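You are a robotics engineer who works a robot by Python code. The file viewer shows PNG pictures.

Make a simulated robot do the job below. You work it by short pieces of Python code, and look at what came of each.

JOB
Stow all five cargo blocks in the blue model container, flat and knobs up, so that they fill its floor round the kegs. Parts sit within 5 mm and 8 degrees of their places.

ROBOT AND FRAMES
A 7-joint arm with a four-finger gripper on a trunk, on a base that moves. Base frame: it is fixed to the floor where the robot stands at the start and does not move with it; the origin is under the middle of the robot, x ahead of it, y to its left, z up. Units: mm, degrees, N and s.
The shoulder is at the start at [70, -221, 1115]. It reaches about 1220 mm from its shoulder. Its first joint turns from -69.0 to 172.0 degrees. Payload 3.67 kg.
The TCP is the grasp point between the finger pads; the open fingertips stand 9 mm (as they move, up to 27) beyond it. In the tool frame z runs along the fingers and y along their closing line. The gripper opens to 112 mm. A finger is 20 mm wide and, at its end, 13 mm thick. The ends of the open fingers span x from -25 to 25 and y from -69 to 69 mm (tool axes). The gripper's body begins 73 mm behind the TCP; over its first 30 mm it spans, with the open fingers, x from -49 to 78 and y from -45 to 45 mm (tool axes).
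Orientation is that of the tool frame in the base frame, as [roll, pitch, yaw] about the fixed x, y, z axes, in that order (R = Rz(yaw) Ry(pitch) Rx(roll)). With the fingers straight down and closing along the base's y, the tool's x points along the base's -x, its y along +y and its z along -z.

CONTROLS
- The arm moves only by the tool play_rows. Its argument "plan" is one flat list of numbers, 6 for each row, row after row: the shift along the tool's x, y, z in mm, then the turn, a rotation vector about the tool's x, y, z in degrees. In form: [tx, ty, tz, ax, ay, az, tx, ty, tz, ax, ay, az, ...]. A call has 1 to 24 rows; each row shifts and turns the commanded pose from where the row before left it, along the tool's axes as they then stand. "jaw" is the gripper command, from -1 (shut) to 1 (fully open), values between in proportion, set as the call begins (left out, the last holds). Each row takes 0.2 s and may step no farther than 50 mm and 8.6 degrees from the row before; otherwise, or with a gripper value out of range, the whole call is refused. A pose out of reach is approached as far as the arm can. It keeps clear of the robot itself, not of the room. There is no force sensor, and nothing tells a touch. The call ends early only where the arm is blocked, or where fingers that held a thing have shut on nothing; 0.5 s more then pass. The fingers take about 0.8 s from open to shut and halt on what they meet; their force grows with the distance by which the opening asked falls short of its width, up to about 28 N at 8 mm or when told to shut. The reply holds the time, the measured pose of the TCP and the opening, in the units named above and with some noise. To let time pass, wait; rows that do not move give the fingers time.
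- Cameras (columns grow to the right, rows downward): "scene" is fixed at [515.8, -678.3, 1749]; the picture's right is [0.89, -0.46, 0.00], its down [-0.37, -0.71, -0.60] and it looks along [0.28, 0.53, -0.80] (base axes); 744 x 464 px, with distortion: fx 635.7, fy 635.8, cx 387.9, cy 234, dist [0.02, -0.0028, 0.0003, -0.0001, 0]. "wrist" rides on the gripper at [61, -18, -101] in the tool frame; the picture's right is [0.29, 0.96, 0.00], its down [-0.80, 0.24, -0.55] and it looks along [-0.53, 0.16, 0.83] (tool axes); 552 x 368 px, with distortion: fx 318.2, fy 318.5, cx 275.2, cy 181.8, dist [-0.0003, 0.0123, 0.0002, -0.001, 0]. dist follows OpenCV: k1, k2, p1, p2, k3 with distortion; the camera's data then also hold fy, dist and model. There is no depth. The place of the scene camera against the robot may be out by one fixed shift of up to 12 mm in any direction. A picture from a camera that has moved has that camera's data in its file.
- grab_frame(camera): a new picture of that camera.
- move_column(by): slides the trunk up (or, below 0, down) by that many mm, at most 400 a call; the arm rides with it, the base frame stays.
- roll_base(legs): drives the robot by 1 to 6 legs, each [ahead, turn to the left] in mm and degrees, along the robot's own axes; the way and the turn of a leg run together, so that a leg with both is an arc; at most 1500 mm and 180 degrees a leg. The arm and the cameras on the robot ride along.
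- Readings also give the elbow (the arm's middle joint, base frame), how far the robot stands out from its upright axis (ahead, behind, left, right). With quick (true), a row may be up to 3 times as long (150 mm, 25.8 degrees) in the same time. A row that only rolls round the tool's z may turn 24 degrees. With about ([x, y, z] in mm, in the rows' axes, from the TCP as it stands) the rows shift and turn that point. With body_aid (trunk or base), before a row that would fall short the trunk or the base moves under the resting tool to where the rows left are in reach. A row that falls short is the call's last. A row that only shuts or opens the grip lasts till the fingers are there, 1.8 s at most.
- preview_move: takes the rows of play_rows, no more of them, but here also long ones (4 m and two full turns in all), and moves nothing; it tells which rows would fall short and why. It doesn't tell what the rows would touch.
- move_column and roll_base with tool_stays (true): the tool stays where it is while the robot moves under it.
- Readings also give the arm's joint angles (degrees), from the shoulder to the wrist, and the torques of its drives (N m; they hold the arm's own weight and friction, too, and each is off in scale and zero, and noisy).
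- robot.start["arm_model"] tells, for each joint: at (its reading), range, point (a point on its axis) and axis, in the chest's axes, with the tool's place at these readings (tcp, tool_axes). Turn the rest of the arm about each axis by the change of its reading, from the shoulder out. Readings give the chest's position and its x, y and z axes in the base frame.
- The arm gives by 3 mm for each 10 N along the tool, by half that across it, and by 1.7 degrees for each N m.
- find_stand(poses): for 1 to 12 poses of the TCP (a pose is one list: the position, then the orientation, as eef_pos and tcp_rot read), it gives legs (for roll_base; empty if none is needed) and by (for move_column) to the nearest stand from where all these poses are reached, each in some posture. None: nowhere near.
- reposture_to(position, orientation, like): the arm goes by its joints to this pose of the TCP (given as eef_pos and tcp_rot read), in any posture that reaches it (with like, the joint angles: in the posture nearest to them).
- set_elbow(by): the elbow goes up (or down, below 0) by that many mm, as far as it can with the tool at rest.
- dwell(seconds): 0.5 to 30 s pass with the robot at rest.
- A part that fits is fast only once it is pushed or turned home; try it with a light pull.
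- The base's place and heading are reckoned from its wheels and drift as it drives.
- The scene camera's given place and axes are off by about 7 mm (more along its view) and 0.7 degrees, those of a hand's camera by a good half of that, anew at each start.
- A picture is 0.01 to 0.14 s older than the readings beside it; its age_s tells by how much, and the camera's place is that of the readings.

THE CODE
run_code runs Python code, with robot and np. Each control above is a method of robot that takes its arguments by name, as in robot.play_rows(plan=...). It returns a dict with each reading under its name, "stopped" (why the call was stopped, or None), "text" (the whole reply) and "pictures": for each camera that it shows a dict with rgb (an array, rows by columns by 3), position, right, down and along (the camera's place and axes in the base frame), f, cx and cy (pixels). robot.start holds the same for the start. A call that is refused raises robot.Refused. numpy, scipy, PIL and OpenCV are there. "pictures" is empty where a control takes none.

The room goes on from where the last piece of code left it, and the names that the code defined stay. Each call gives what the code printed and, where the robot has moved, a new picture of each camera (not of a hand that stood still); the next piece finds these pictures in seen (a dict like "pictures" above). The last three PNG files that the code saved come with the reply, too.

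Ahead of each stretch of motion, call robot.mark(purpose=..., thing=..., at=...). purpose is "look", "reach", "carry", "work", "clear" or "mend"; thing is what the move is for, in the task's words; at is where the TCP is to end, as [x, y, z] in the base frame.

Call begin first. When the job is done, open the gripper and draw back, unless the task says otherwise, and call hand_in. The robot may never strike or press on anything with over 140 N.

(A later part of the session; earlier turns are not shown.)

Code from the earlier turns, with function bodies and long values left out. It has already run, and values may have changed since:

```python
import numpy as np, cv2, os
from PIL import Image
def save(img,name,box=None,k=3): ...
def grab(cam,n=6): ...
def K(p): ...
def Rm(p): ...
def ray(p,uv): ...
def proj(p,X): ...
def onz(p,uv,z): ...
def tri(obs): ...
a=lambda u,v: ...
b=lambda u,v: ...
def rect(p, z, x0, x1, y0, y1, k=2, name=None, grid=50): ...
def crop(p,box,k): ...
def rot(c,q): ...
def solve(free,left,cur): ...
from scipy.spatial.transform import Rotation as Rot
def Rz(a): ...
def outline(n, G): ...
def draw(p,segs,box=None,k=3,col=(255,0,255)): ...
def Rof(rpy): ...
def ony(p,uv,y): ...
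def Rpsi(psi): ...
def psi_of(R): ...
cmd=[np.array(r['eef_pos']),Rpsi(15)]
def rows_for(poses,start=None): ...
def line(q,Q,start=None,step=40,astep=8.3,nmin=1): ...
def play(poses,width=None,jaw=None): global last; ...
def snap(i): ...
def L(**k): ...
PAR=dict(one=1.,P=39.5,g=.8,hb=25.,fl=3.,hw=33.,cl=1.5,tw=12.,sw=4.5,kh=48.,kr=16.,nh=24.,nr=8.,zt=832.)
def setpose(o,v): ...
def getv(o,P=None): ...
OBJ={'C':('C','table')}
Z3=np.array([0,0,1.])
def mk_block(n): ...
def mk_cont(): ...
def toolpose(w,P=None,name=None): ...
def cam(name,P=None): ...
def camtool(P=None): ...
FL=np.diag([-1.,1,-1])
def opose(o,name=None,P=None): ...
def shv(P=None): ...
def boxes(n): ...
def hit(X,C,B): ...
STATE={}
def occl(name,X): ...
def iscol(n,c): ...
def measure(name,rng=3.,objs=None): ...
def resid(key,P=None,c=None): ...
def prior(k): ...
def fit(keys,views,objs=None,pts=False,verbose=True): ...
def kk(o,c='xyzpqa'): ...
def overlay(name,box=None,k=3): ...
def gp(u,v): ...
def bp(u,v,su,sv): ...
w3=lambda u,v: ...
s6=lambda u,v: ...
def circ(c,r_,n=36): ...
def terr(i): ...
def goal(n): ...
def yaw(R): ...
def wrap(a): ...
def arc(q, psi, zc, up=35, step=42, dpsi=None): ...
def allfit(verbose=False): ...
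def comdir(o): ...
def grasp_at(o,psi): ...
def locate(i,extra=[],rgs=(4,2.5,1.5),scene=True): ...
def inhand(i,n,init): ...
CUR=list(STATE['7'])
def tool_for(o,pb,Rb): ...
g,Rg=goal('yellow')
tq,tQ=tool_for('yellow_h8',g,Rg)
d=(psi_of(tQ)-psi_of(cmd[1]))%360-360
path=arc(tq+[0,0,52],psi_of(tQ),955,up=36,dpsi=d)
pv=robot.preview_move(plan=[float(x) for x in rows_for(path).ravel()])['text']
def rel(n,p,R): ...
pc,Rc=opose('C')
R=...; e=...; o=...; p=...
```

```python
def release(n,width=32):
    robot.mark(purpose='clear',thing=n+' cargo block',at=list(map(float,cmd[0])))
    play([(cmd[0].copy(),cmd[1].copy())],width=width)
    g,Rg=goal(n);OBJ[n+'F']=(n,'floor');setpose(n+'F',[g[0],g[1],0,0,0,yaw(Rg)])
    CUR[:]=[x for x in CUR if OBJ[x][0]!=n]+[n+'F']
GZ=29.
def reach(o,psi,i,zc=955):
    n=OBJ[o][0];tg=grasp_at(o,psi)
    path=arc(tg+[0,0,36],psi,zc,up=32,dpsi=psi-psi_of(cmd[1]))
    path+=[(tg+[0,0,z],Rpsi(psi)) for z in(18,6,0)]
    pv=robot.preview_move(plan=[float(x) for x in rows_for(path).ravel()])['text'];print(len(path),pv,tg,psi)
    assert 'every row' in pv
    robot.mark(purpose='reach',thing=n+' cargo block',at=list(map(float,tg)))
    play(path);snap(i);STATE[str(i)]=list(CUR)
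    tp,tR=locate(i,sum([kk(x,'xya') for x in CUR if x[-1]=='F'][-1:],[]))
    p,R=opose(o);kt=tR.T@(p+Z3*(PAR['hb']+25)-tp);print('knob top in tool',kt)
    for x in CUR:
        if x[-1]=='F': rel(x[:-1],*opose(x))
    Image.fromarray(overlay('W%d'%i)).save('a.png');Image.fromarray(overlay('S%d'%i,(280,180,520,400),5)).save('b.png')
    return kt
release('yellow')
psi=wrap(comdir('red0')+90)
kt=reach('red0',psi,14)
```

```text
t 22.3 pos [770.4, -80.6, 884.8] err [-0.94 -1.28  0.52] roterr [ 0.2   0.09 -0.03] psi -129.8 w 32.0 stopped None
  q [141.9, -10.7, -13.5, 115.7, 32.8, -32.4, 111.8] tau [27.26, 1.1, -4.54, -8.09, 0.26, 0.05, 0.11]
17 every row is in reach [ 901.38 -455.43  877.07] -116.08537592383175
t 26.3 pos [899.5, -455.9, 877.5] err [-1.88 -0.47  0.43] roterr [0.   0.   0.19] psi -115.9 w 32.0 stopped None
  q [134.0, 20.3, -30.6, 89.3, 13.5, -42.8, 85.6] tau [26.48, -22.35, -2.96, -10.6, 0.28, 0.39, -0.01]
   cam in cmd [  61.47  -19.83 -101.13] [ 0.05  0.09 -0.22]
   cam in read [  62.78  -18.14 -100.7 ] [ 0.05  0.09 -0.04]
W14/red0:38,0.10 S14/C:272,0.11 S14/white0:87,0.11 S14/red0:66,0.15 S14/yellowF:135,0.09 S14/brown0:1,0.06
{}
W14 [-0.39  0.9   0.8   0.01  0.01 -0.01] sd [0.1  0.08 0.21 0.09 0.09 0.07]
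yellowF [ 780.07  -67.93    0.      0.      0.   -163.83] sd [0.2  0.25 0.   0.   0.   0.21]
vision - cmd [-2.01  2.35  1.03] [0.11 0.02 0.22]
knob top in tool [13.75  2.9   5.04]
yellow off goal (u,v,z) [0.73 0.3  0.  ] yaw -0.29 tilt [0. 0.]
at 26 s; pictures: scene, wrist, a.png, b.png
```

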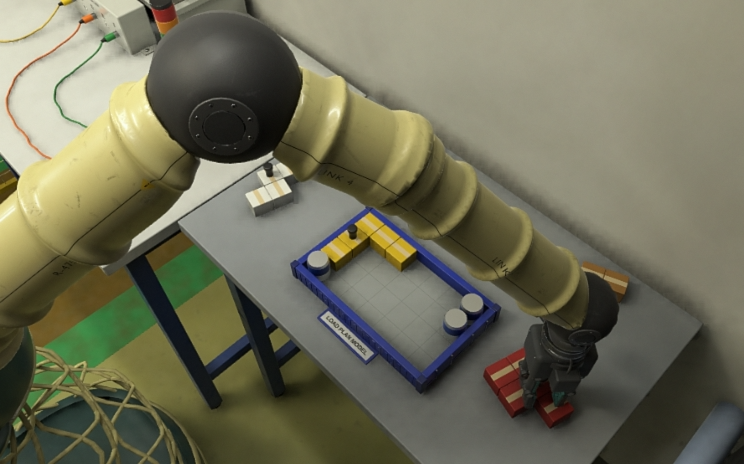

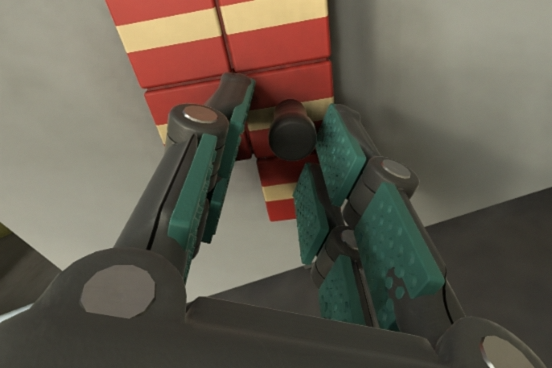

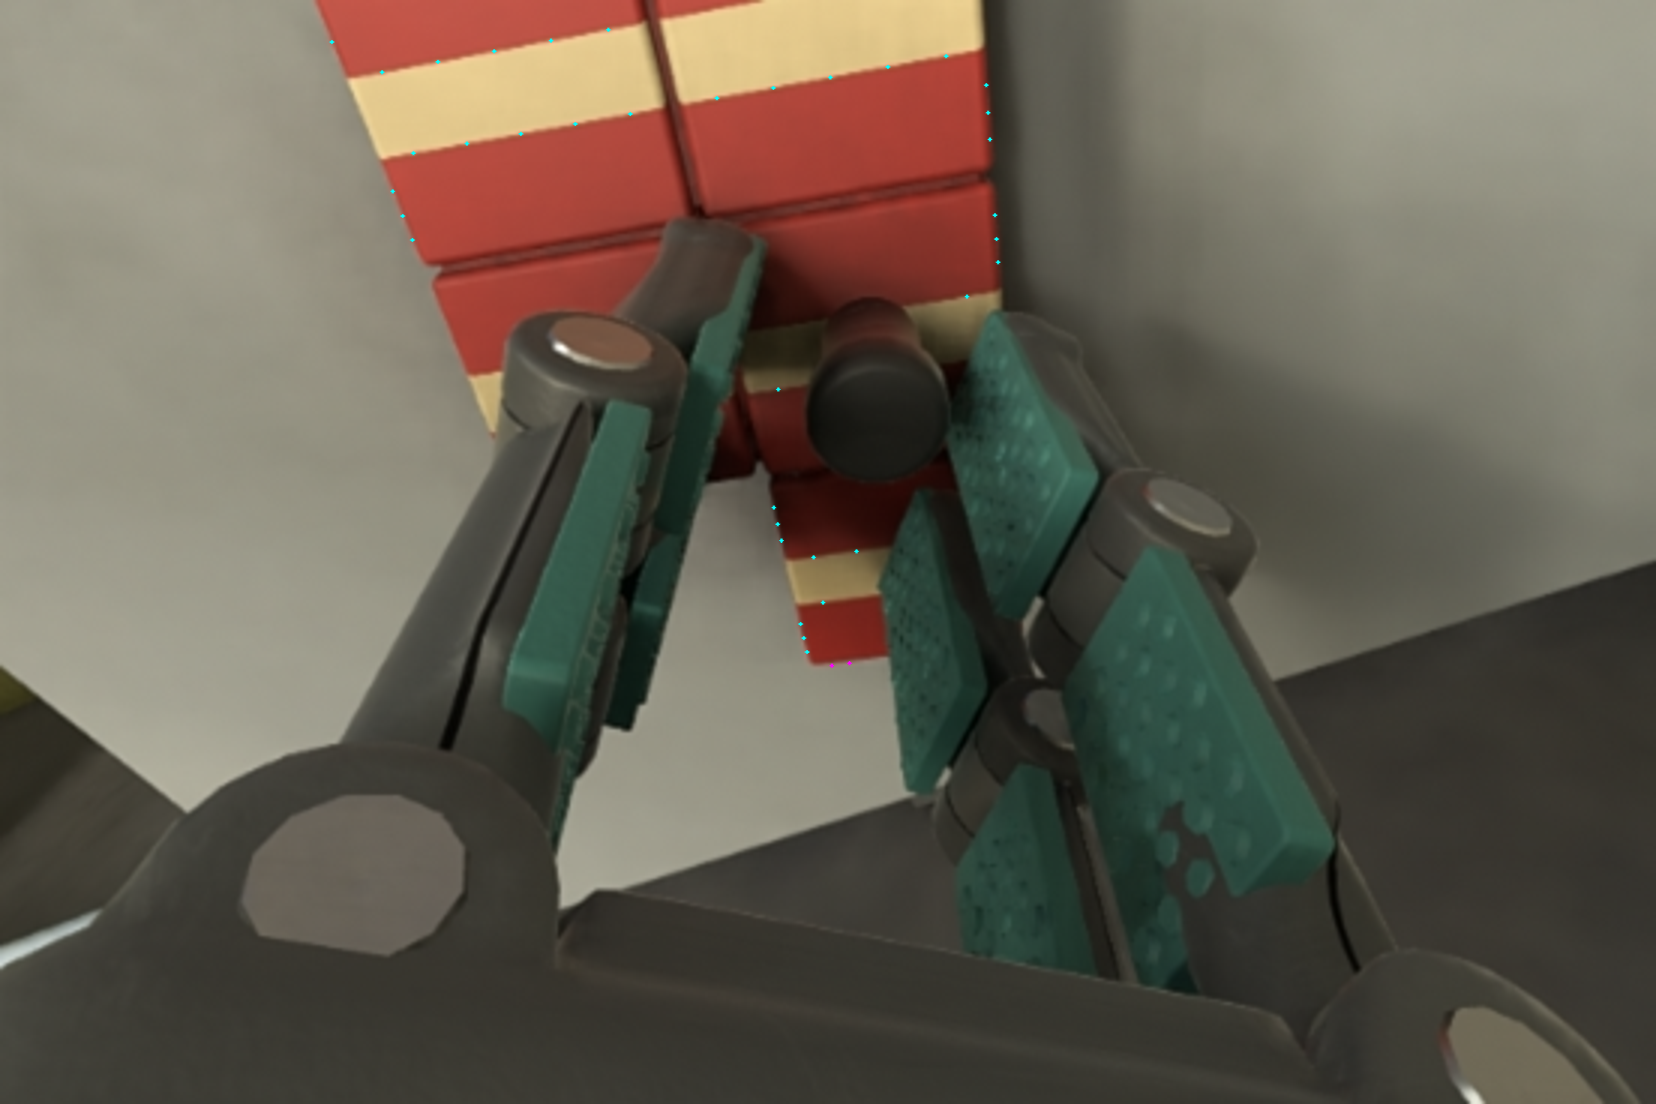

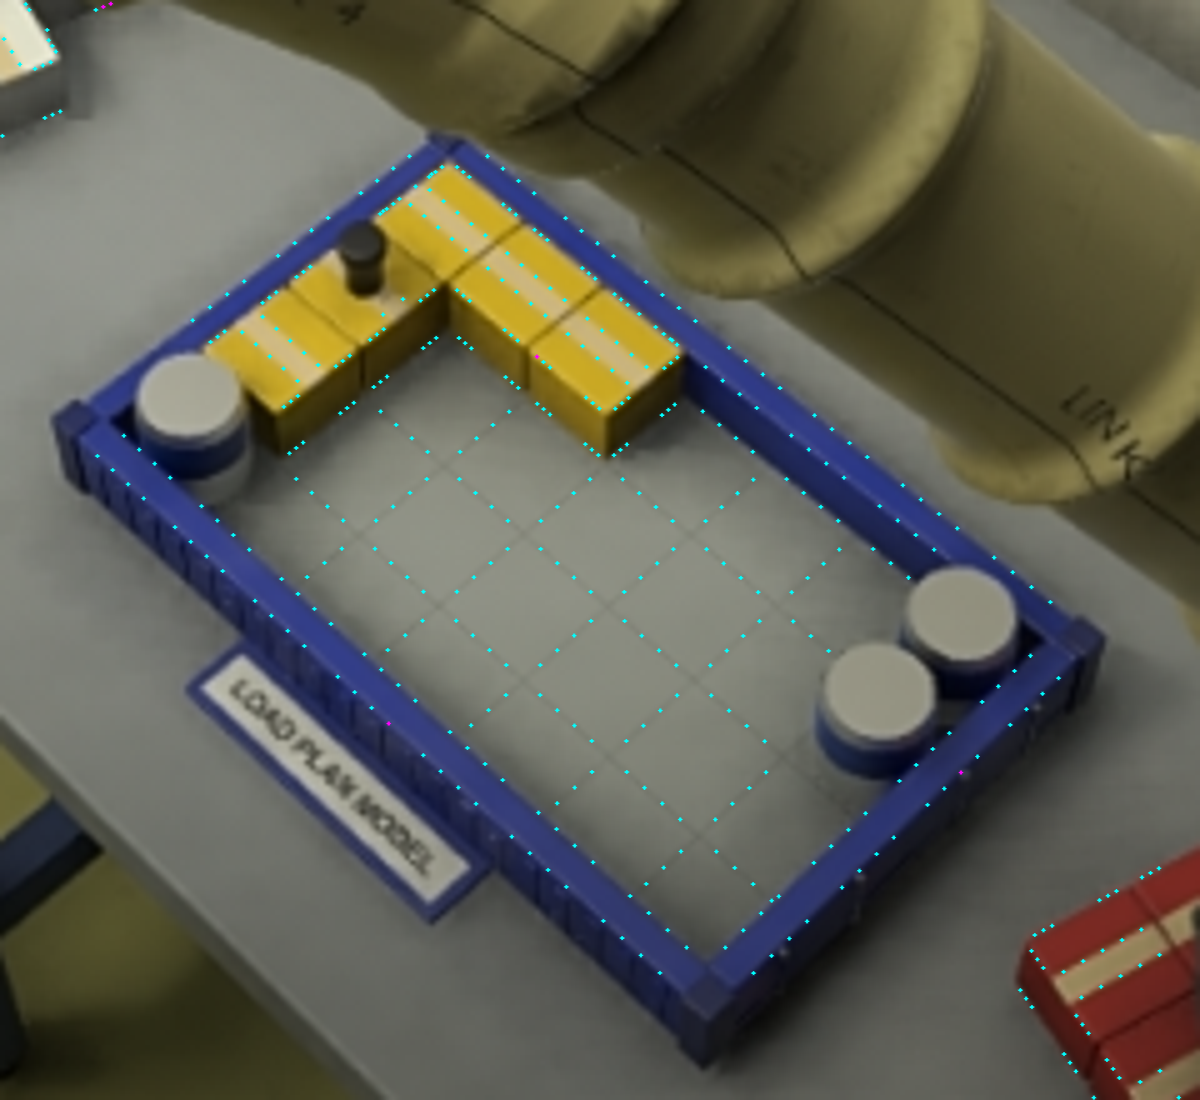

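```python
def grip_and_carry(o0,i,zc=955):
    n=OBJ[o0][0];psi=psi_of(cmd[1])
    play([(cmd[0].copy(),cmd[1].copy())],jaw=-1);snap(i)
    o='%s_h%d'%(n,i);OBJ[o]=(n,'hand');setpose(o,[-kt[0],.7,-kt[2],0,0,PAR[o0+'.a']-psi])
    STATE[str(i)]=[x for x in CUR if OBJ[x][0]!=n]+[o]
    locate(i,kk(o,'xyza'),rgs=(6,4,2.5,1.5))
    assert 16<last['width']<18.5
    g,Rg=goal(n);tq,tQ=tool_for(o,g,Rg)
    robot.mark(purpose='carry',thing=n+' cargo block',at=list(map(float,tq)))
    play([(cmd[0]+[0,0,z],cmd[1]) for z in(4,12)]);snap(i+1)
    o2,p,R,tp,tR=inhand(i+1,n,getv(o))
    Image.fromarray(overlay('W%d'%(i+1))).save('b.png')
    assert np.degrees(np.linalg.norm(R[:2,2]))<2 and p[2]>PAR['zt']+7
    path=arc(tq+[0,0,62],psi_of(tQ),zc,up=40)
    pv=robot.preview_move(plan=[float(x) for x in rows_for(path).ravel()])['text'];print(len(path),pv)
    assert 'every row' in pv
    play(path);snap(i+2)
    o3,p,R,tp,tR=inhand(i+2,n,getv(o));e,a=rel(n,p,R)
    Image.fromarray(overlay('W%d'%(i+2))).save('a.png')
    return o3,e,a
o,e,a_=grip_and_carry('red0',15,962)
```

```text
t 27.0 pos [899.6, -455.8, 877.2] err [-1.78 -0.37  0.13] roterr [ 0.09 -0.04  0.19] psi -115.9 w 17.5 stopped None
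  q [134.0, 20.4, -30.6, 89.3, 13.5, -42.8, 85.6] tau [26.88, -20.71, -2.59, -11.17, 0.21, 0.15, 0.19]
   cam in cmd [  61.43  -19.92 -100.93] [ 0.04  0.13 -0.26]
   cam in read [  62.78  -18.28 -100.69] [ 0.04  0.03 -0.07]
W15/red_h15:28,0.05 S15/C:271,0.11 S15/white0:80,0.09 S15/yellowF:135,0.08 S15/red_h15:68,0.12 S15/brown0:2,0.12
{}
W15 [-0.2   0.96  0.19  0.01  0.   -0.01] sd [0.34 0.25 0.55 0.09 0.09 0.09]
red_h15 [-13.61   1.18  -4.78   0.     0.   116.23] sd [0.1  0.08 0.23 0.   0.   0.12]
vision - cmd [-1.82  2.46  0.18] [ 0.14 -0.02  0.25]
t 28.0 pos [899.6, -456.2, 886.0] err [-1.78 -0.77 -3.07] roterr [0.   0.   0.19] psi -115.9 w 17.5 stopped None
  q [134.8, 20.0, -31.1, 89.3, 13.4, -43.6, 85.7] tau [29.32, -23.52, -2.08, -12.72, 0.21, -0.1, 0.14]
   cam in cmd [ 59.1  -19.45 -99.13] [ 0.07 -0.01 -0.21]
   cam in read [  60.63  -17.99 -102.2 ] [ 0.07 -0.01 -0.03]
W16/red_h16:28,0.09 S16/C:272,0.10 S16/white0:78,0.09 S16/yellowF:135,0.09 S16/red_h16:69,0.15
{}
W16 [ 0.2   2.06  0.64  0.03  0.01 -0.03] sd [0.36 0.28 0.55 0.09 0.09 0.09]
red_h16 [-13.51   0.93  -4.31   0.45   0.32 116.26] sd [0.31 0.41 0.63 0.69 0.73 0.14]
vision - cmd [-2.22  1.07 -1.04] [0.05 0.07 0.18]
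block world [ 906.34 -442.48  829.93] yaw 0.35 tilt [-0.47 -0.15]
15 every row is in reach
t 31.7 pos [765.2, -121.8, 949.0] err [-0.44 -0.21  1.46] roterr [ 0.21  0.06 -0.13] psi -9.9 w 17.5 stopped None
  q [151.4, 12.9, -1.4, 116.9, -18.3, -35.1, 32.4] tau [24.79, -11.37, 3.54, -10.67, 0.32, -0.09, 0.08]
   cam in cmd [  61.03  -19.45 -101.56] [-0.22  0.11  0.05]
   cam in read [  60.76  -18.95 -100.06] [-0.02  0.01 -0.09]
W17/C:41,0.11 W17/yellowF:20,0.11 W17/red_h17:28,0.06 S17/C:215,0.12 S17/white0:95,0.06 S17/green0:86,0.08 S17/brown0:120,0.11 S17/yellowF:54,0.07 S17/red_h17:90,0.11
{}
W17 [-0.28  0.17  0.64 -0.04 -0.01  0.03] sd [0.14 0.21 0.2  0.07 0.07 0.04]
red_h17 [-13.62   1.45  -5.1   -0.45  -0.09 116.16] sd [0.24 0.39 0.57 0.69 0.56 0.15]
vision - cmd [-0.63 -1.3   1.35] [ 0.2   0.06 -0.02]
block world [ 751.79 -119.36  890.02] yaw 106.38 tilt [0.05 0.26]
red off goal (u,v,z) [-0.97 -1.01 63.05] yaw -0.08 tilt [0.12 0.24]
at 32 s; pictures: scene, wrist, b.png, a.png
```

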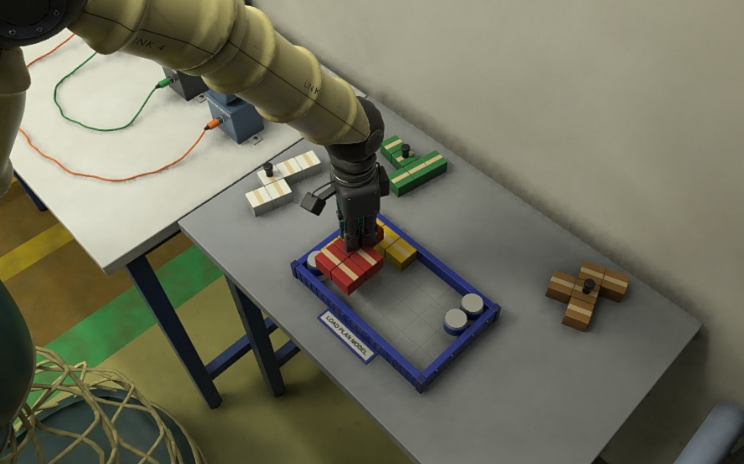

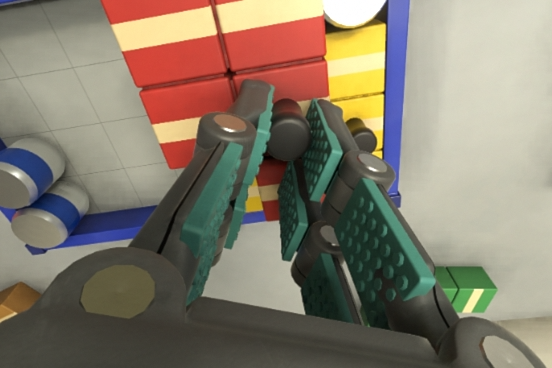

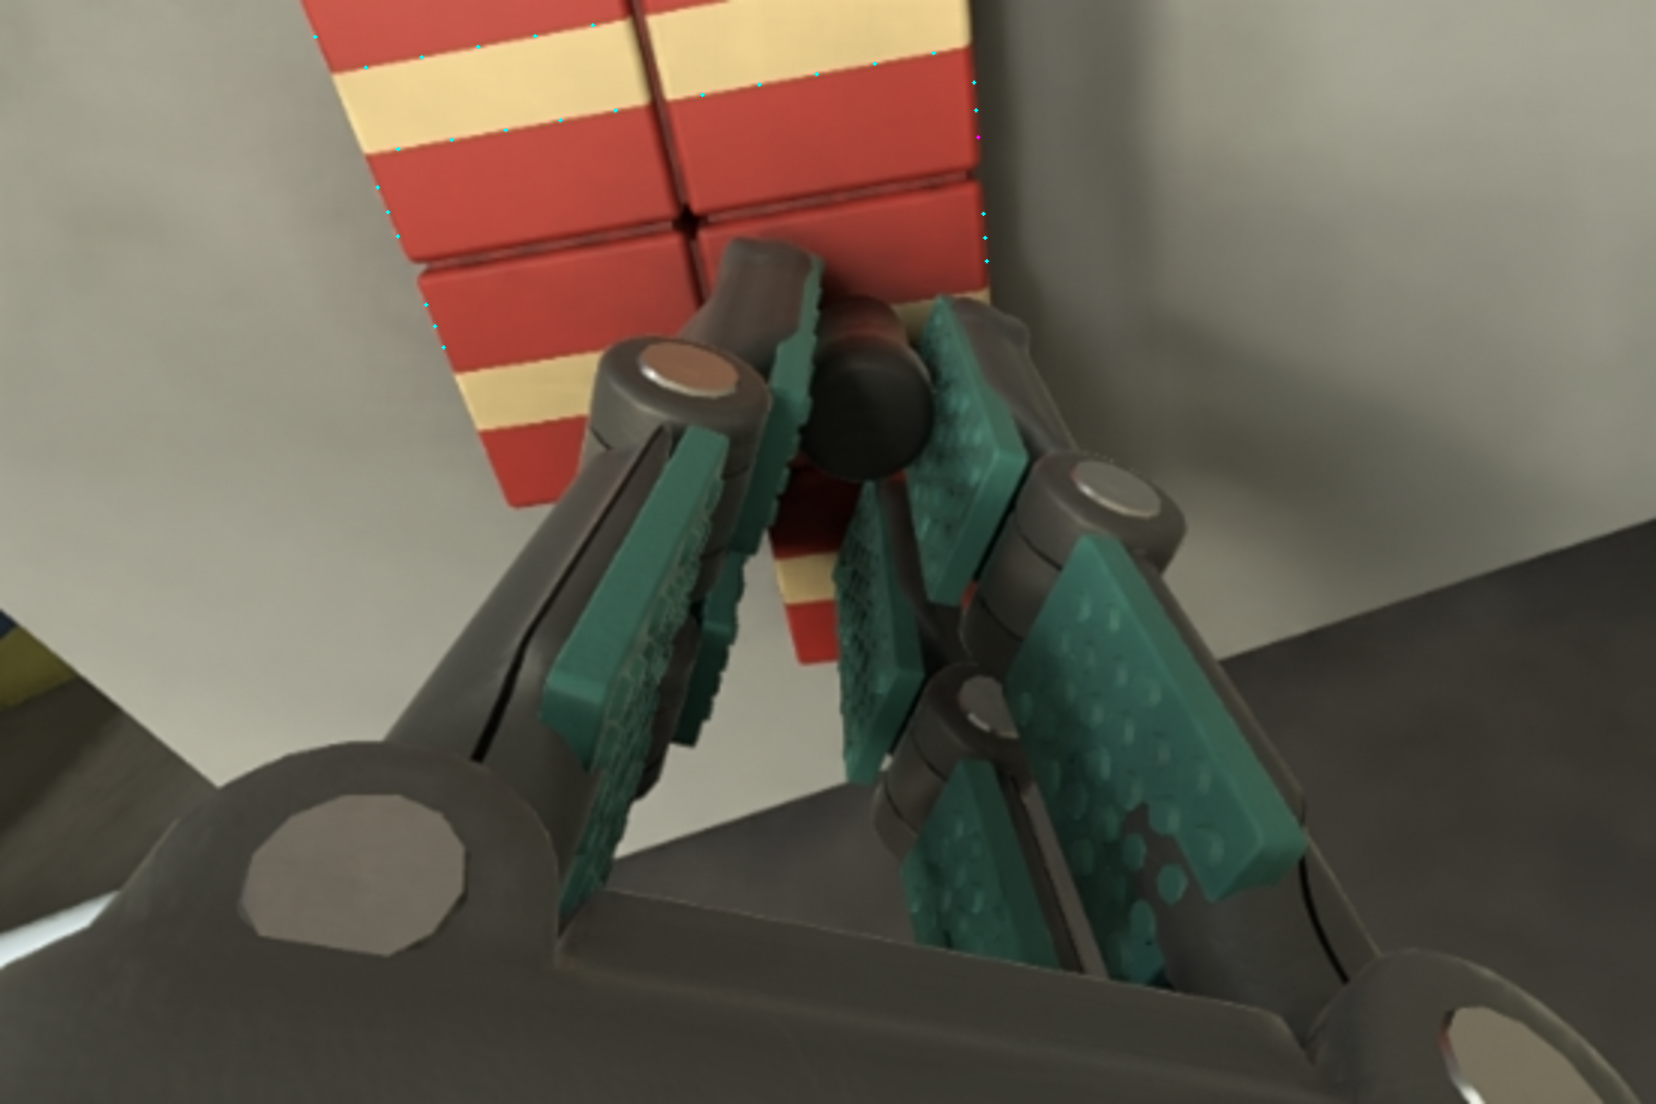

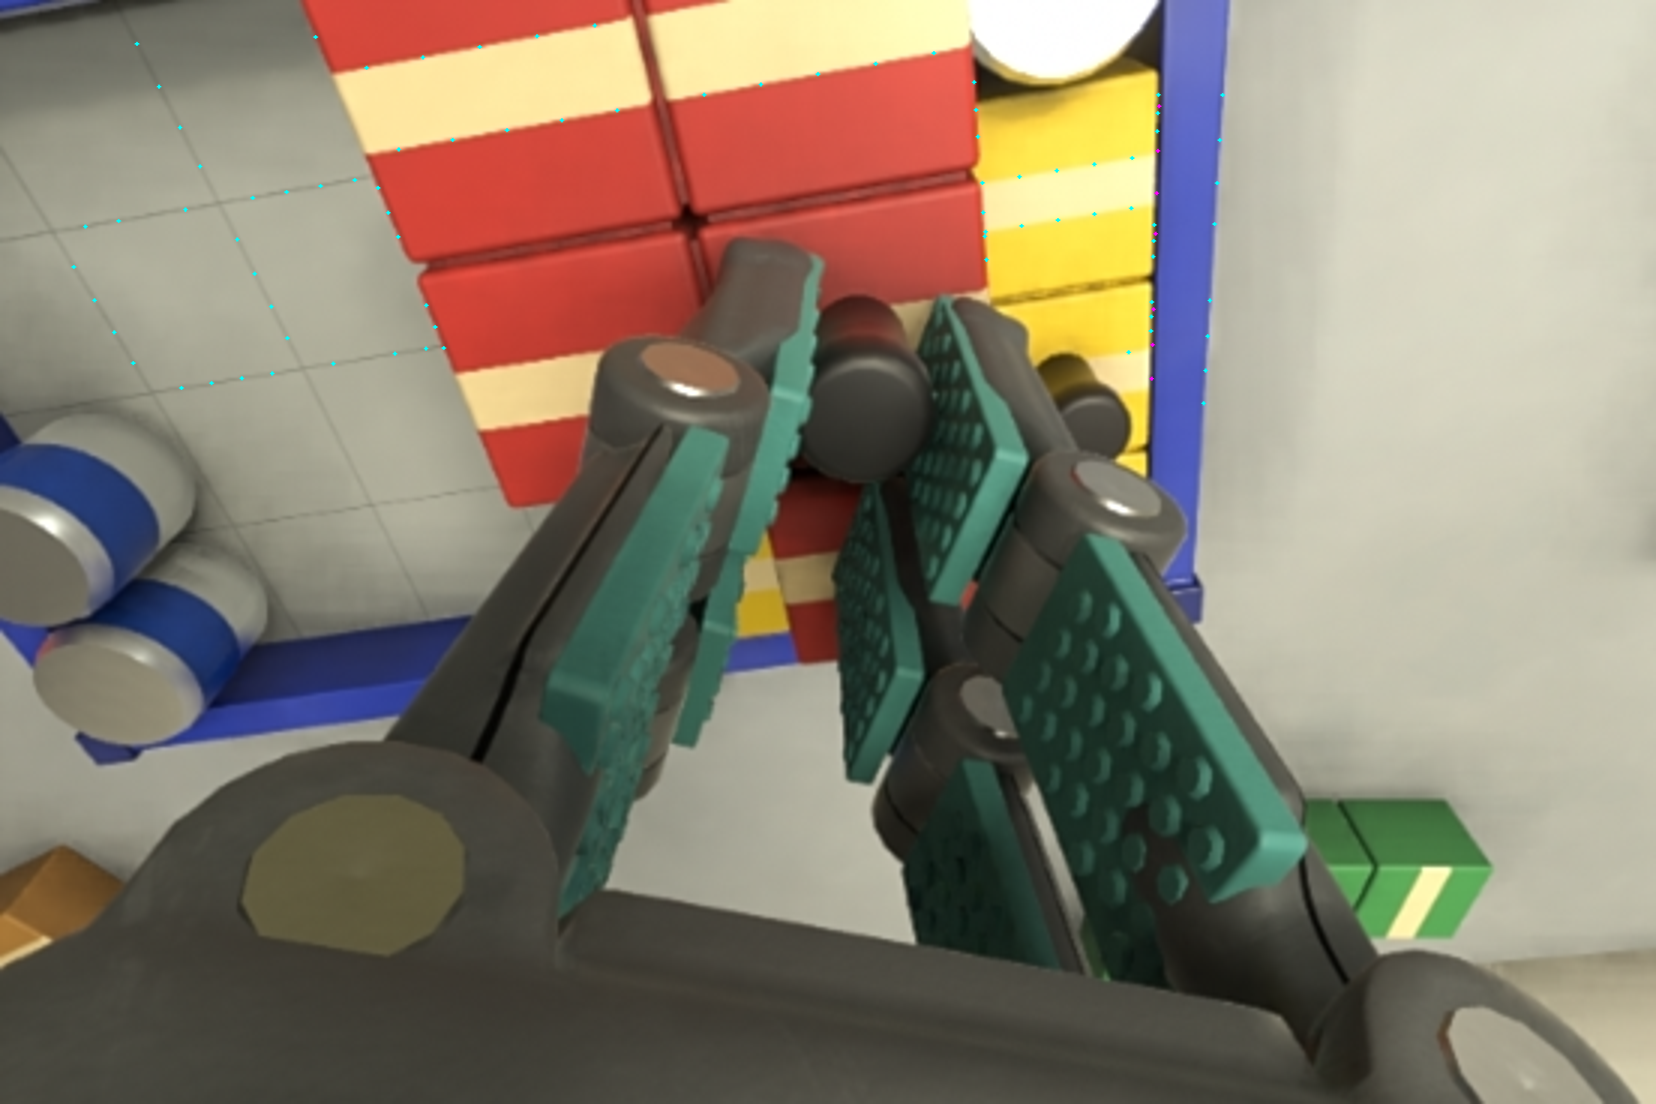

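```python
def lower(n,i,aim,z,step=8,ayaw=0.,turn=True):
    global o,e,a_,tilt
    pc,Rc=opose('C');da=(ayaw-a_) if turn and abs(ayaw-a_)>.15 else 0.
    kn=cmd[1]@[-PAR[o+'.x'],PAR[o+'.y'],0]
    q=cmd[0]+Rc@[aim[0]-e[0],aim[1]-e[1],z-e[2]]+kn-Rz(da)@kn
    play(line(q,Rz(da)@cmd[1],step=step));snap(i)
    o,p,R,tp,tR=inhand(i,n,getv(o));e,a_=rel(n,p,R);tilt=np.degrees(np.linalg.norm(R[:2,2]))
    Image.fromarray(overlay('W%d'%i)).save('a.png')
lower('red',18,(.5,0),33,step=11)
if -.4<e[0]<1.6 and e[1]<1 and tilt<1.2:
    lower('red',19,e[:2],20,step=5,turn=False)
    if e[2]<23 and tilt<1.5: lower('red',20,(-.3,.5),-.5,step=7,turn=False)
```

```text
t 32.8 pos [766.3, -120.5, 917.6] err [-0.46 -0.3   0.12] roterr [ 0.21  0.06 -0.23] psi -10.0 w 17.5 stopped None
  q [148.4, 12.5, -1.5, 117.0, -18.3, -31.8, 32.6] tau [25.46, -10.07, 2.63, -9.77, 0.29, 0.12, 0.17]
   cam in cmd [  62.04  -19.   -100.92] [-0.13  0.17  0.08]
   cam in read [  61.73  -18.52 -100.76] [ 0.07  0.07 -0.15]
W18/C:37,0.15 W18/yellowF:19,0.13 W18/red_h18:28,0.10 S18/C:207,0.11 S18/white0:102,0.07 S18/green0:85,0.08 S18/brown0:121,0.12 S18/yellowF:58,0.08 S18/red_h18:90,0.12
{}
W18 [ 0.72  0.39  0.22 -0.02  0.    0.04] sd [0.12 0.17 0.16 0.08 0.08 0.05]
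red_h18 [-13.68   1.44  -4.79  -0.31  -0.15 116.18] sd [0.25 0.4  0.58 0.71 0.56 0.15]
vision - cmd [-0.69 -0.65  0.2 ] [ 0.14  0.14 -0.05]
block world [ 752.78 -117.26  859.14] yaw 106.37 tilt [0.05 0.19]
red off goal (u,v,z) [ 0.58  0.72 32.18] yaw -0.09 tilt [0.1  0.17]
t 33.7 pos [766.8, -120.7, 904.7] err [ 0.04 -0.5  -0.61] roterr [ 0.23  0.16 -0.23] psi -10.0 w 17.5 stopped None
  q [147.2, 12.4, -1.7, 117.1, -18.4, -30.6, 32.6] tau [26.79, -10.78, 3.56, -9.21, 0.32, 0.17, 0.08]
   cam in cmd [  61.07  -18.73 -101.09] [-0.18  0.12  0.1 ]
   cam in read [  61.47  -18.14 -101.55] [ 0.02 -0.08 -0.13]
W19/C:31,0.09 W19/yellowF:18,0.13 W19/red_h19:28,0.08 S19/C:207,0.11 S19/white0:101,0.07 S19/green0:91,0.08 S19/brown0:121,0.12 S19/yellowF:47,0.08 S19/red_h19:79,0.09
{}
W19 [-0.7  -0.39 -0.01 -0.04  0.    0.05] sd [0.11 0.16 0.15 0.08 0.08 0.05]
red_h19 [-13.69   1.49  -4.89  -0.39  -0.18 116.16] sd [0.26 0.4  0.58 0.71 0.6  0.15]
vision - cmd [-1.01 -1.27  0.21] [ 0.16  0.09 -0.06]
block world [ 752.52 -117.9   846.86] yaw 106.34 tilt [-0.01  0.26]
red off goal (u,v,z) [ 0.15  0.18 19.89] yaw -0.13 tilt [0.06 0.26]
t 34.6 pos [764.9, -119.2, 884.9] err [-1.34  0.82 -0.01] roterr [ 0.21  0.06 -0.23] psi -10.0 w 17.5 stopped None
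  q [145.3, 12.1, -1.8, 117.2, -18.5, -28.5, 32.7] tau [25.49, -10.61, 2.17, -8.1, 0.21, 0.08, 0.07]
   cam in cmd [  62.28  -19.83 -100.59] [-0.12  0.04  0.02]
   cam in read [  60.91  -20.31 -100.57] [ 0.08 -0.06 -0.22]
W20/C:25,0.10 W20/yellowF:21,0.18 W20/red_h20:28,0.09 S20/C:208,0.11 S20/white0:96,0.08 S20/green0:99,0.08 S20/brown0:121,0.11 S20/yellowF:44,0.08 S20/red_h20:75,0.08
{}
W20 [ 0.17  0.85  1.08 -0.01  0.01 -0.02] sd [0.1  0.14 0.13 0.08 0.08 0.05]
red_h20 [-13.58   1.15  -4.61  -0.01   0.06 116.25] sd [0.27 0.47 0.72 0.86 0.64 0.16]
vision - cmd [-1.4  -0.95  0.86] [ 0.11  0.02 -0.04]
block world [ 751.58 -117.41  827.39] yaw 106.44 tilt [ 0.09 -0.11]
red off goal (u,v,z) [-0.62  0.92  0.42] yaw -0.02 tilt [ 0.05 -0.13]
at 35 s; pictures: scene, wrist, a.png
```

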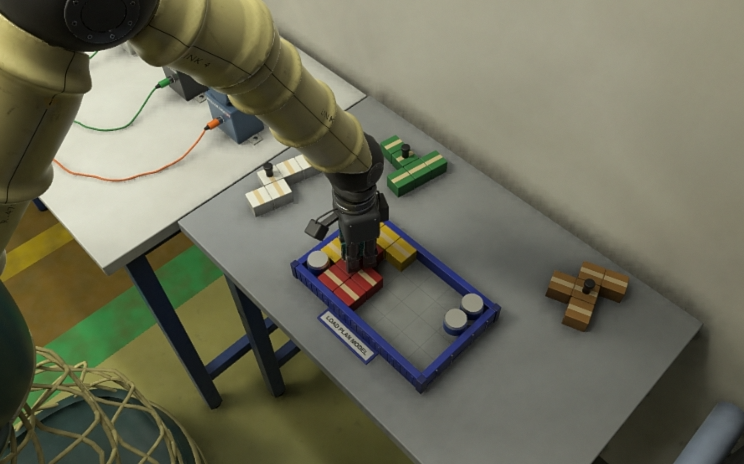

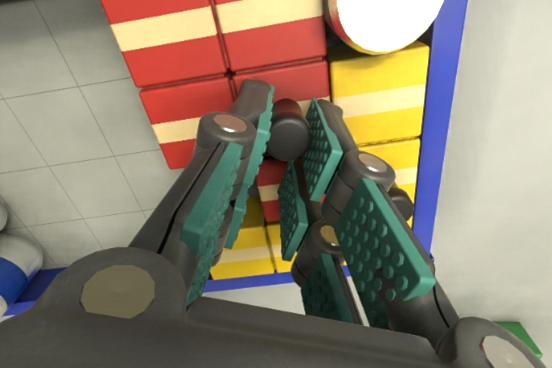

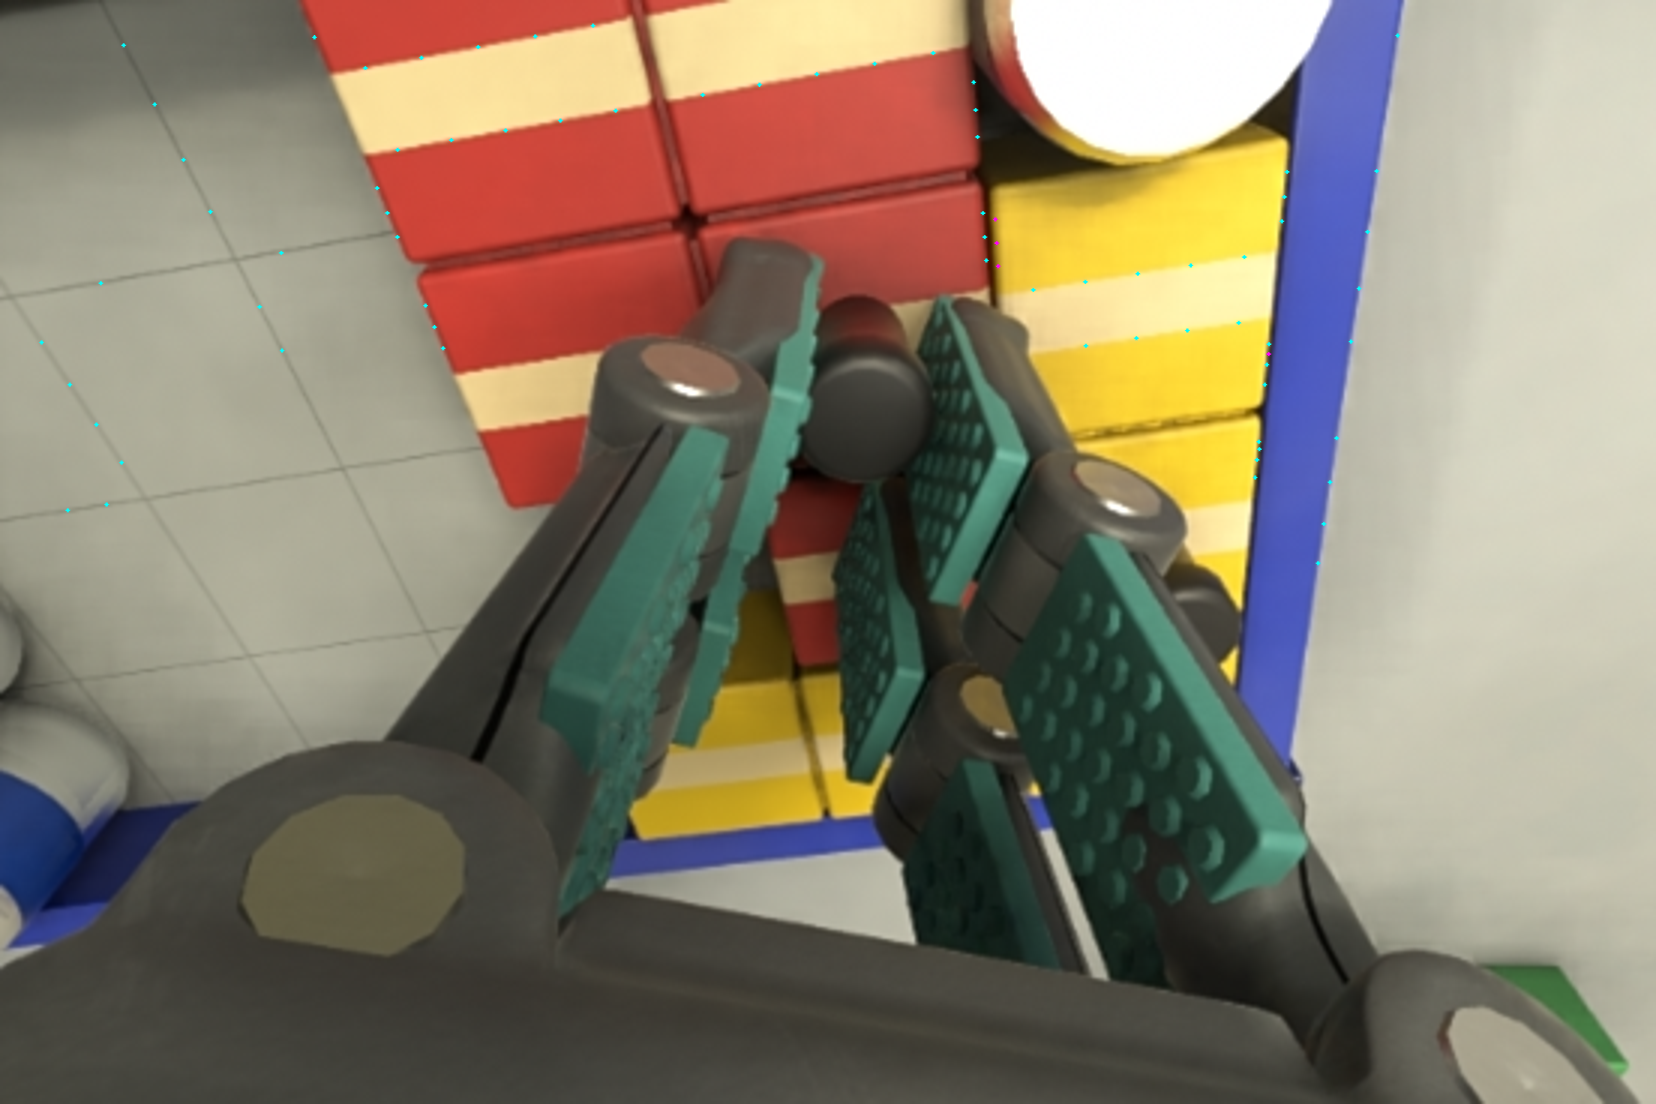

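```python
release('red')
psi=wrap(comdir('brown0')-90)
kt=reach('brown0',psi,21)
```

```text
t 35.1 pos [765.3, -120.1, 884.9] err [-0.94 -0.08 -0.01] roterr [ 0.2  -0.03 -0.23] psi -10.0 w 31.9 stopped None
  q [145.3, 12.0, -1.8, 117.3, -18.5, -28.4, 32.7] tau [25.17, -9.33, 2.75, -7.98, 0.25, -0.06, 0.1]
17 every row is in reach [1081.56 -359.83  877.07] -53.55698103743049
t 38.9 pos [1081.0, -359.2, 877.0] err [-0.56  0.63 -0.07] roterr [0.08 0.06 0.26] psi -53.3 w 31.9 stopped None
  q [119.4, 24.8, -8.7, 57.5, -4.6, -59.1, 44.7] tau [33.69, -16.46, 0.73, -13.39, 0.36, 0.15, 0.1]
   cam in cmd [  62.16  -19.31 -101.03] [ 0.04  0.06 -0.34]
   cam in read [  61.58  -18.96 -100.99] [ 0.04 -0.04 -0.09]
W21/brown0:51,0.17 S21/C:237,0.12 S21/white0:13,0.69 S21/brown0:62,0.11 S21/yellowF:114,0.06 S21/redF:111,0.11
{}
W21 [-0.87  0.24  0.83  0.02  0.01 -0.02] sd [0.11 0.11 0.2  0.09 0.09 0.07]
redF [ 751.63 -117.67    0.      0.      0.    106.33] sd [0.22 0.3  0.   0.   0.   0.32]
vision - cmd [-2.77  0.42  0.98] [0.05 0.08 0.32]
knob top in tool [13.    2.05  5.  ]
yellow off goal (u,v,z) [0.73 0.3  0.  ] yaw -0.29 tilt [0. 0.]
red off goal (u,v,z) [-0.64  0.66  0.  ] yaw -0.13 tilt [0. 0.]
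at 39 s; pictures: scene, wrist, a.png, b.png
```

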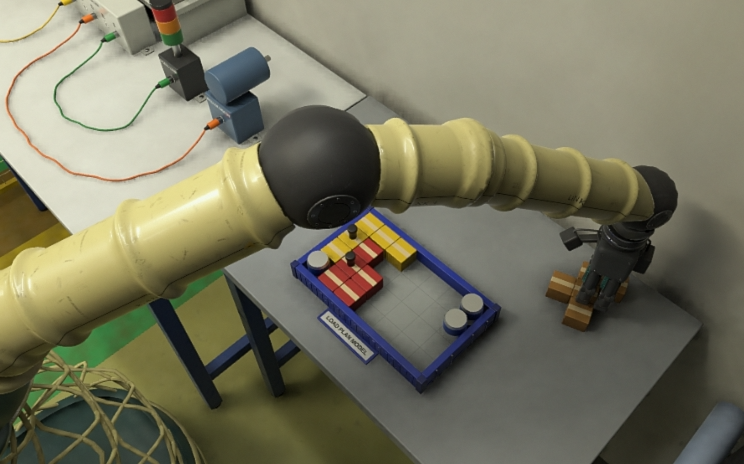

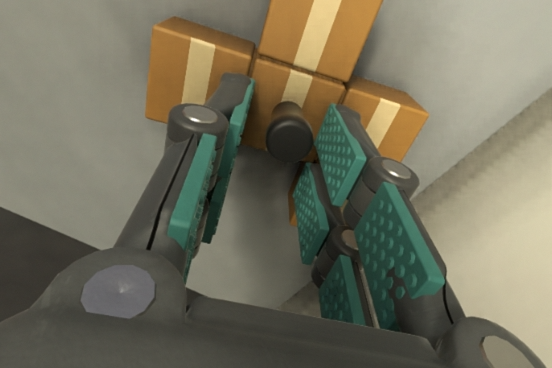

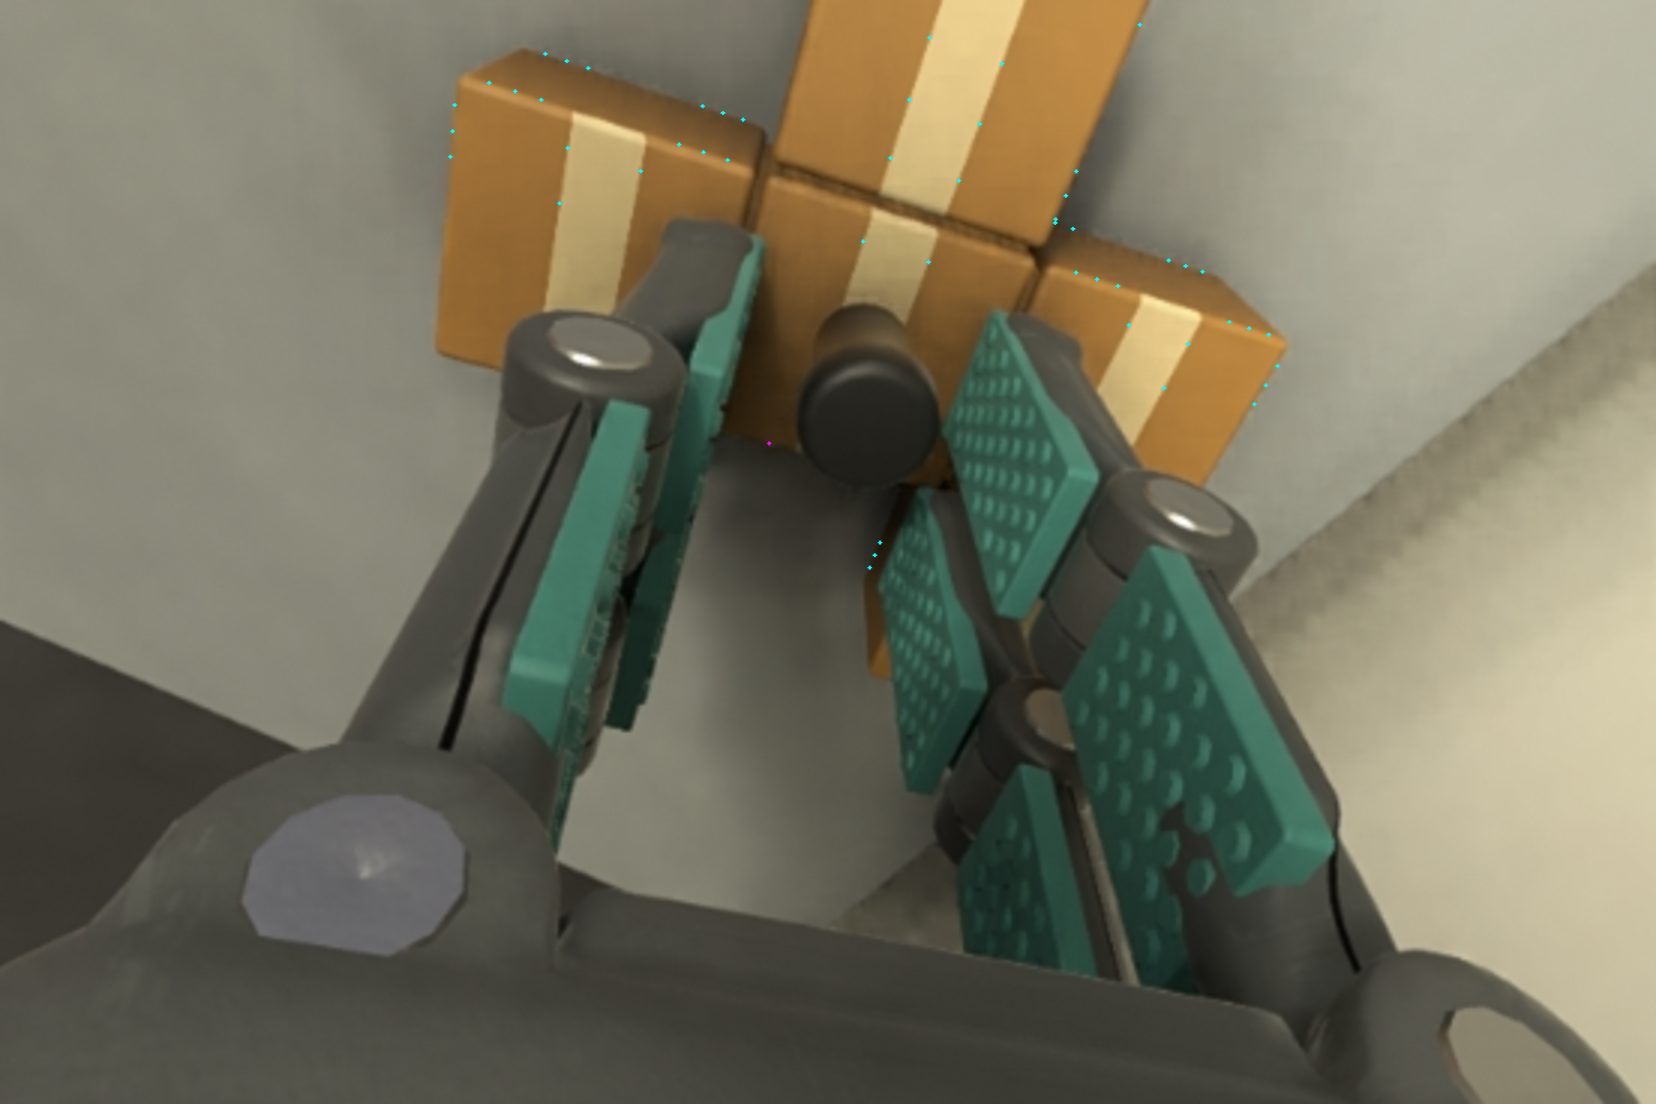

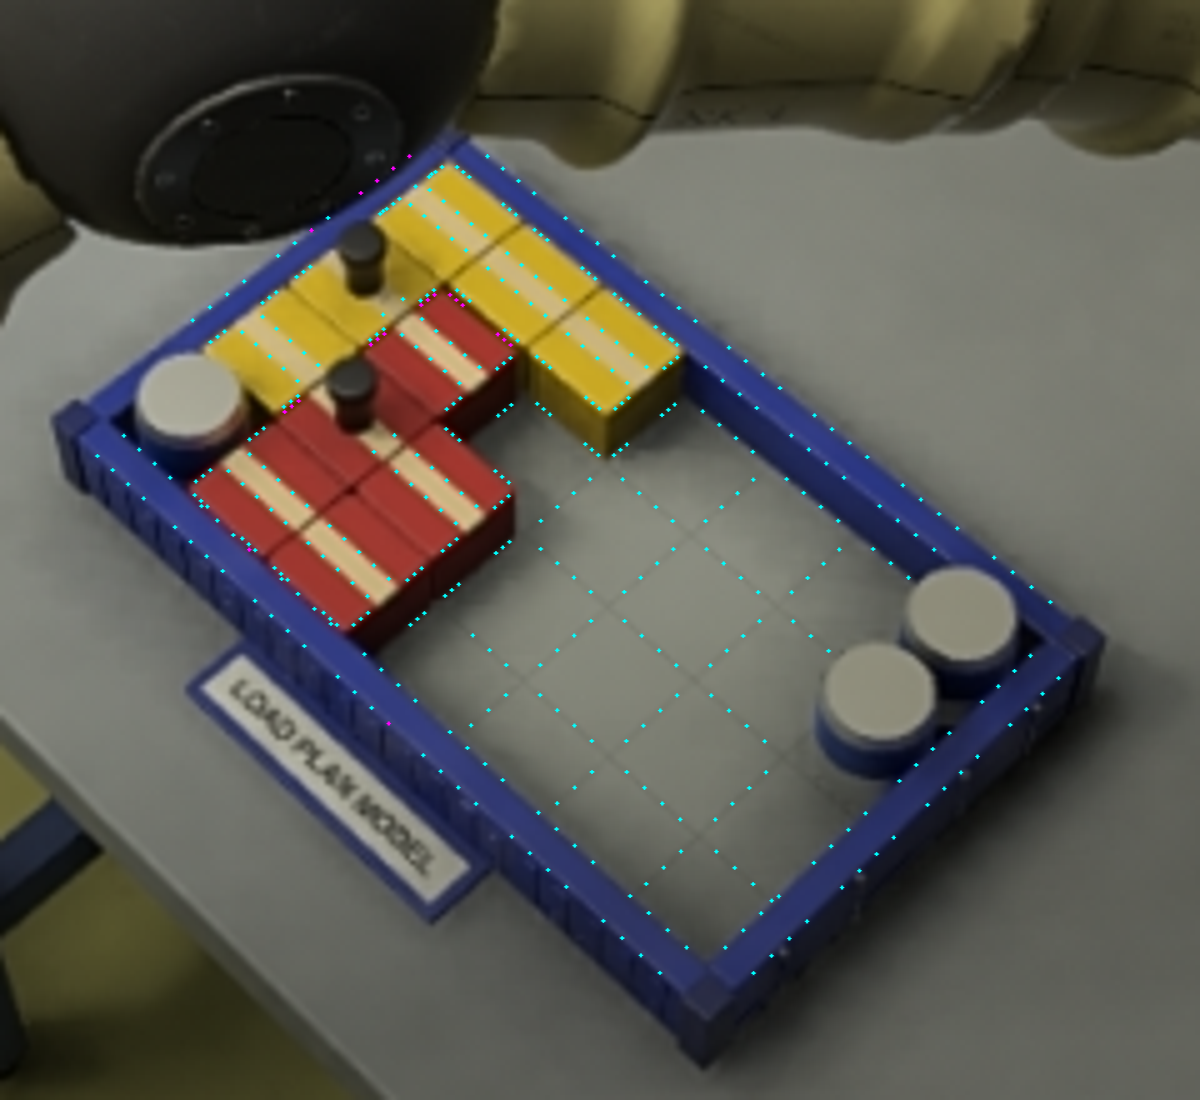

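```python
def grip_and_carry(o0,i,zc=962,zh=36):
    global tilt
    n=OBJ[o0][0];psi=psi_of(cmd[1])
    play([(cmd[0].copy(),cmd[1].copy())],jaw=-1);snap(i)
    o='%s_h%d'%(n,i);OBJ[o]=(n,'hand');setpose(o,[-kt[0],.9,-kt[2],0,0,PAR[o0+'.a']-psi])
    STATE[str(i)]=[x for x in CUR if OBJ[x][0]!=n]+[o]
    locate(i,kk(o,'xyza'),rgs=(6,4,2.5,1.5))
    assert 16.5<last['width']<18.5
    g,Rg=goal(n);tq,tQ=tool_for(o,g,Rg)
    path=arc(tq+[0,0,62],psi_of(tQ),zc,up=45)
    path=[(cmd[0]+[0,0,4],cmd[1])]+path+[(tq+[0,0,z],tQ) for z in np.linspace(62,zh,int(np.ceil((62-zh)/14))+1)[1:]]
    pv=robot.preview_move(plan=[float(x) for x in rows_for(path).ravel()])['text'];print(len(path),pv)
    assert 'every row' in pv
    robot.mark(purpose='carry',thing=n+' cargo block',at=list(map(float,tq)))
    play(path);snap(i+1)
    o3,p,R,tp,tR=inhand(i+1,n,getv(o));e,a=rel(n,p,R);tilt=np.degrees(np.linalg.norm(R[:2,2]))
    Image.fromarray(overlay('W%d'%(i+1))).save('a.png')
    return o3,e,a
o,e,a_=grip_and_carry('brown0',22,962,42)
```

```text
t 39.7 pos [1080.8, -359.0, 876.7] err [-0.76  0.83 -0.37] roterr [ 0.   -0.   -0.04] psi -53.6 w 17.5 stopped None
  q [119.4, 24.7, -8.9, 57.6, -4.6, -59.1, 45.1] tau [34.73, -14.31, 1.04, -13.3, 0.37, 0.08, 0.09]
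   cam in cmd [  61.34  -19.04 -102.63] [0.06 0.02 0.07]
   cam in read [  60.21  -18.97 -103.  ] [0.06 0.02 0.02]
W22/brown_h22:53,0.10 S22/C:236,0.11 S22/white0:14,0.75 S22/yellowF:114,0.07 S22/redF:111,0.11 S22/brown_h22:57,0.13
{}
W22 [-0.72 -0.12 -0.49 -0.01  0.    0.01] sd [0.46 0.52 0.51 0.09 0.09 0.09]
brown_h22 [-12.88   1.1   -4.71   0.     0.    90.35] sd [0.1  0.06 0.16 0.   0.   0.11]
vision - cmd [-2.18 -0.89  1.3 ] [-0.03  0.07 -0.06]
14 every row is in reach
t 43.1 pos [816.5, -195.6, 928.4] err [0.52 0.58 0.93] roterr [ 0.16  0.15 -0.01] psi -73.9 w 17.5 stopped None
  q [146.2, 7.9, -13.7, 110.4, 2.4, -35.1, 71.1] tau [26.96, -11.0, 0.03, -10.57, 0.31, 0.0, 0.12]
   cam in cmd [  60.64  -19.73 -101.03] [ 0.08  0.19 -0.04]
   cam in read [ 60.57 -20.57 -99.85] [-0.02 -0.01 -0.05]
W23/C:30,0.50 W23/yellowF:19,0.24 W23/redF:8,0.19 W23/brown_h23:52,0.10 S23/C:162,0.11 S23/white0:118,0.07 S23/yellowF:32,0.09 S23/redF:77,0.09 S23/brown_h23:70,0.14
{}
W23 [ 0.33  1.5   0.8   0.04  0.02 -0.02] sd [0.16 0.15 0.17 0.08 0.08 0.07]
brown_h23 [-12.98   1.14  -4.64  -0.07  -0.03  90.35] sd [0.2  0.15 0.16 0.22 0.32 0.1 ]
vision - cmd [-1.77  0.78  0.8 ] [0.2  0.14 0.03]
block world [ 811.49 -182.46  869.89] yaw 16.49 tilt [ 0.21 -0.15]
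brown off goal (u,v,z) [-1.59  1.56 42.92] yaw 0.02 tilt [ 0.15 -0.2 ]
at 43 s; pictures: scene, wrist, a.png
```

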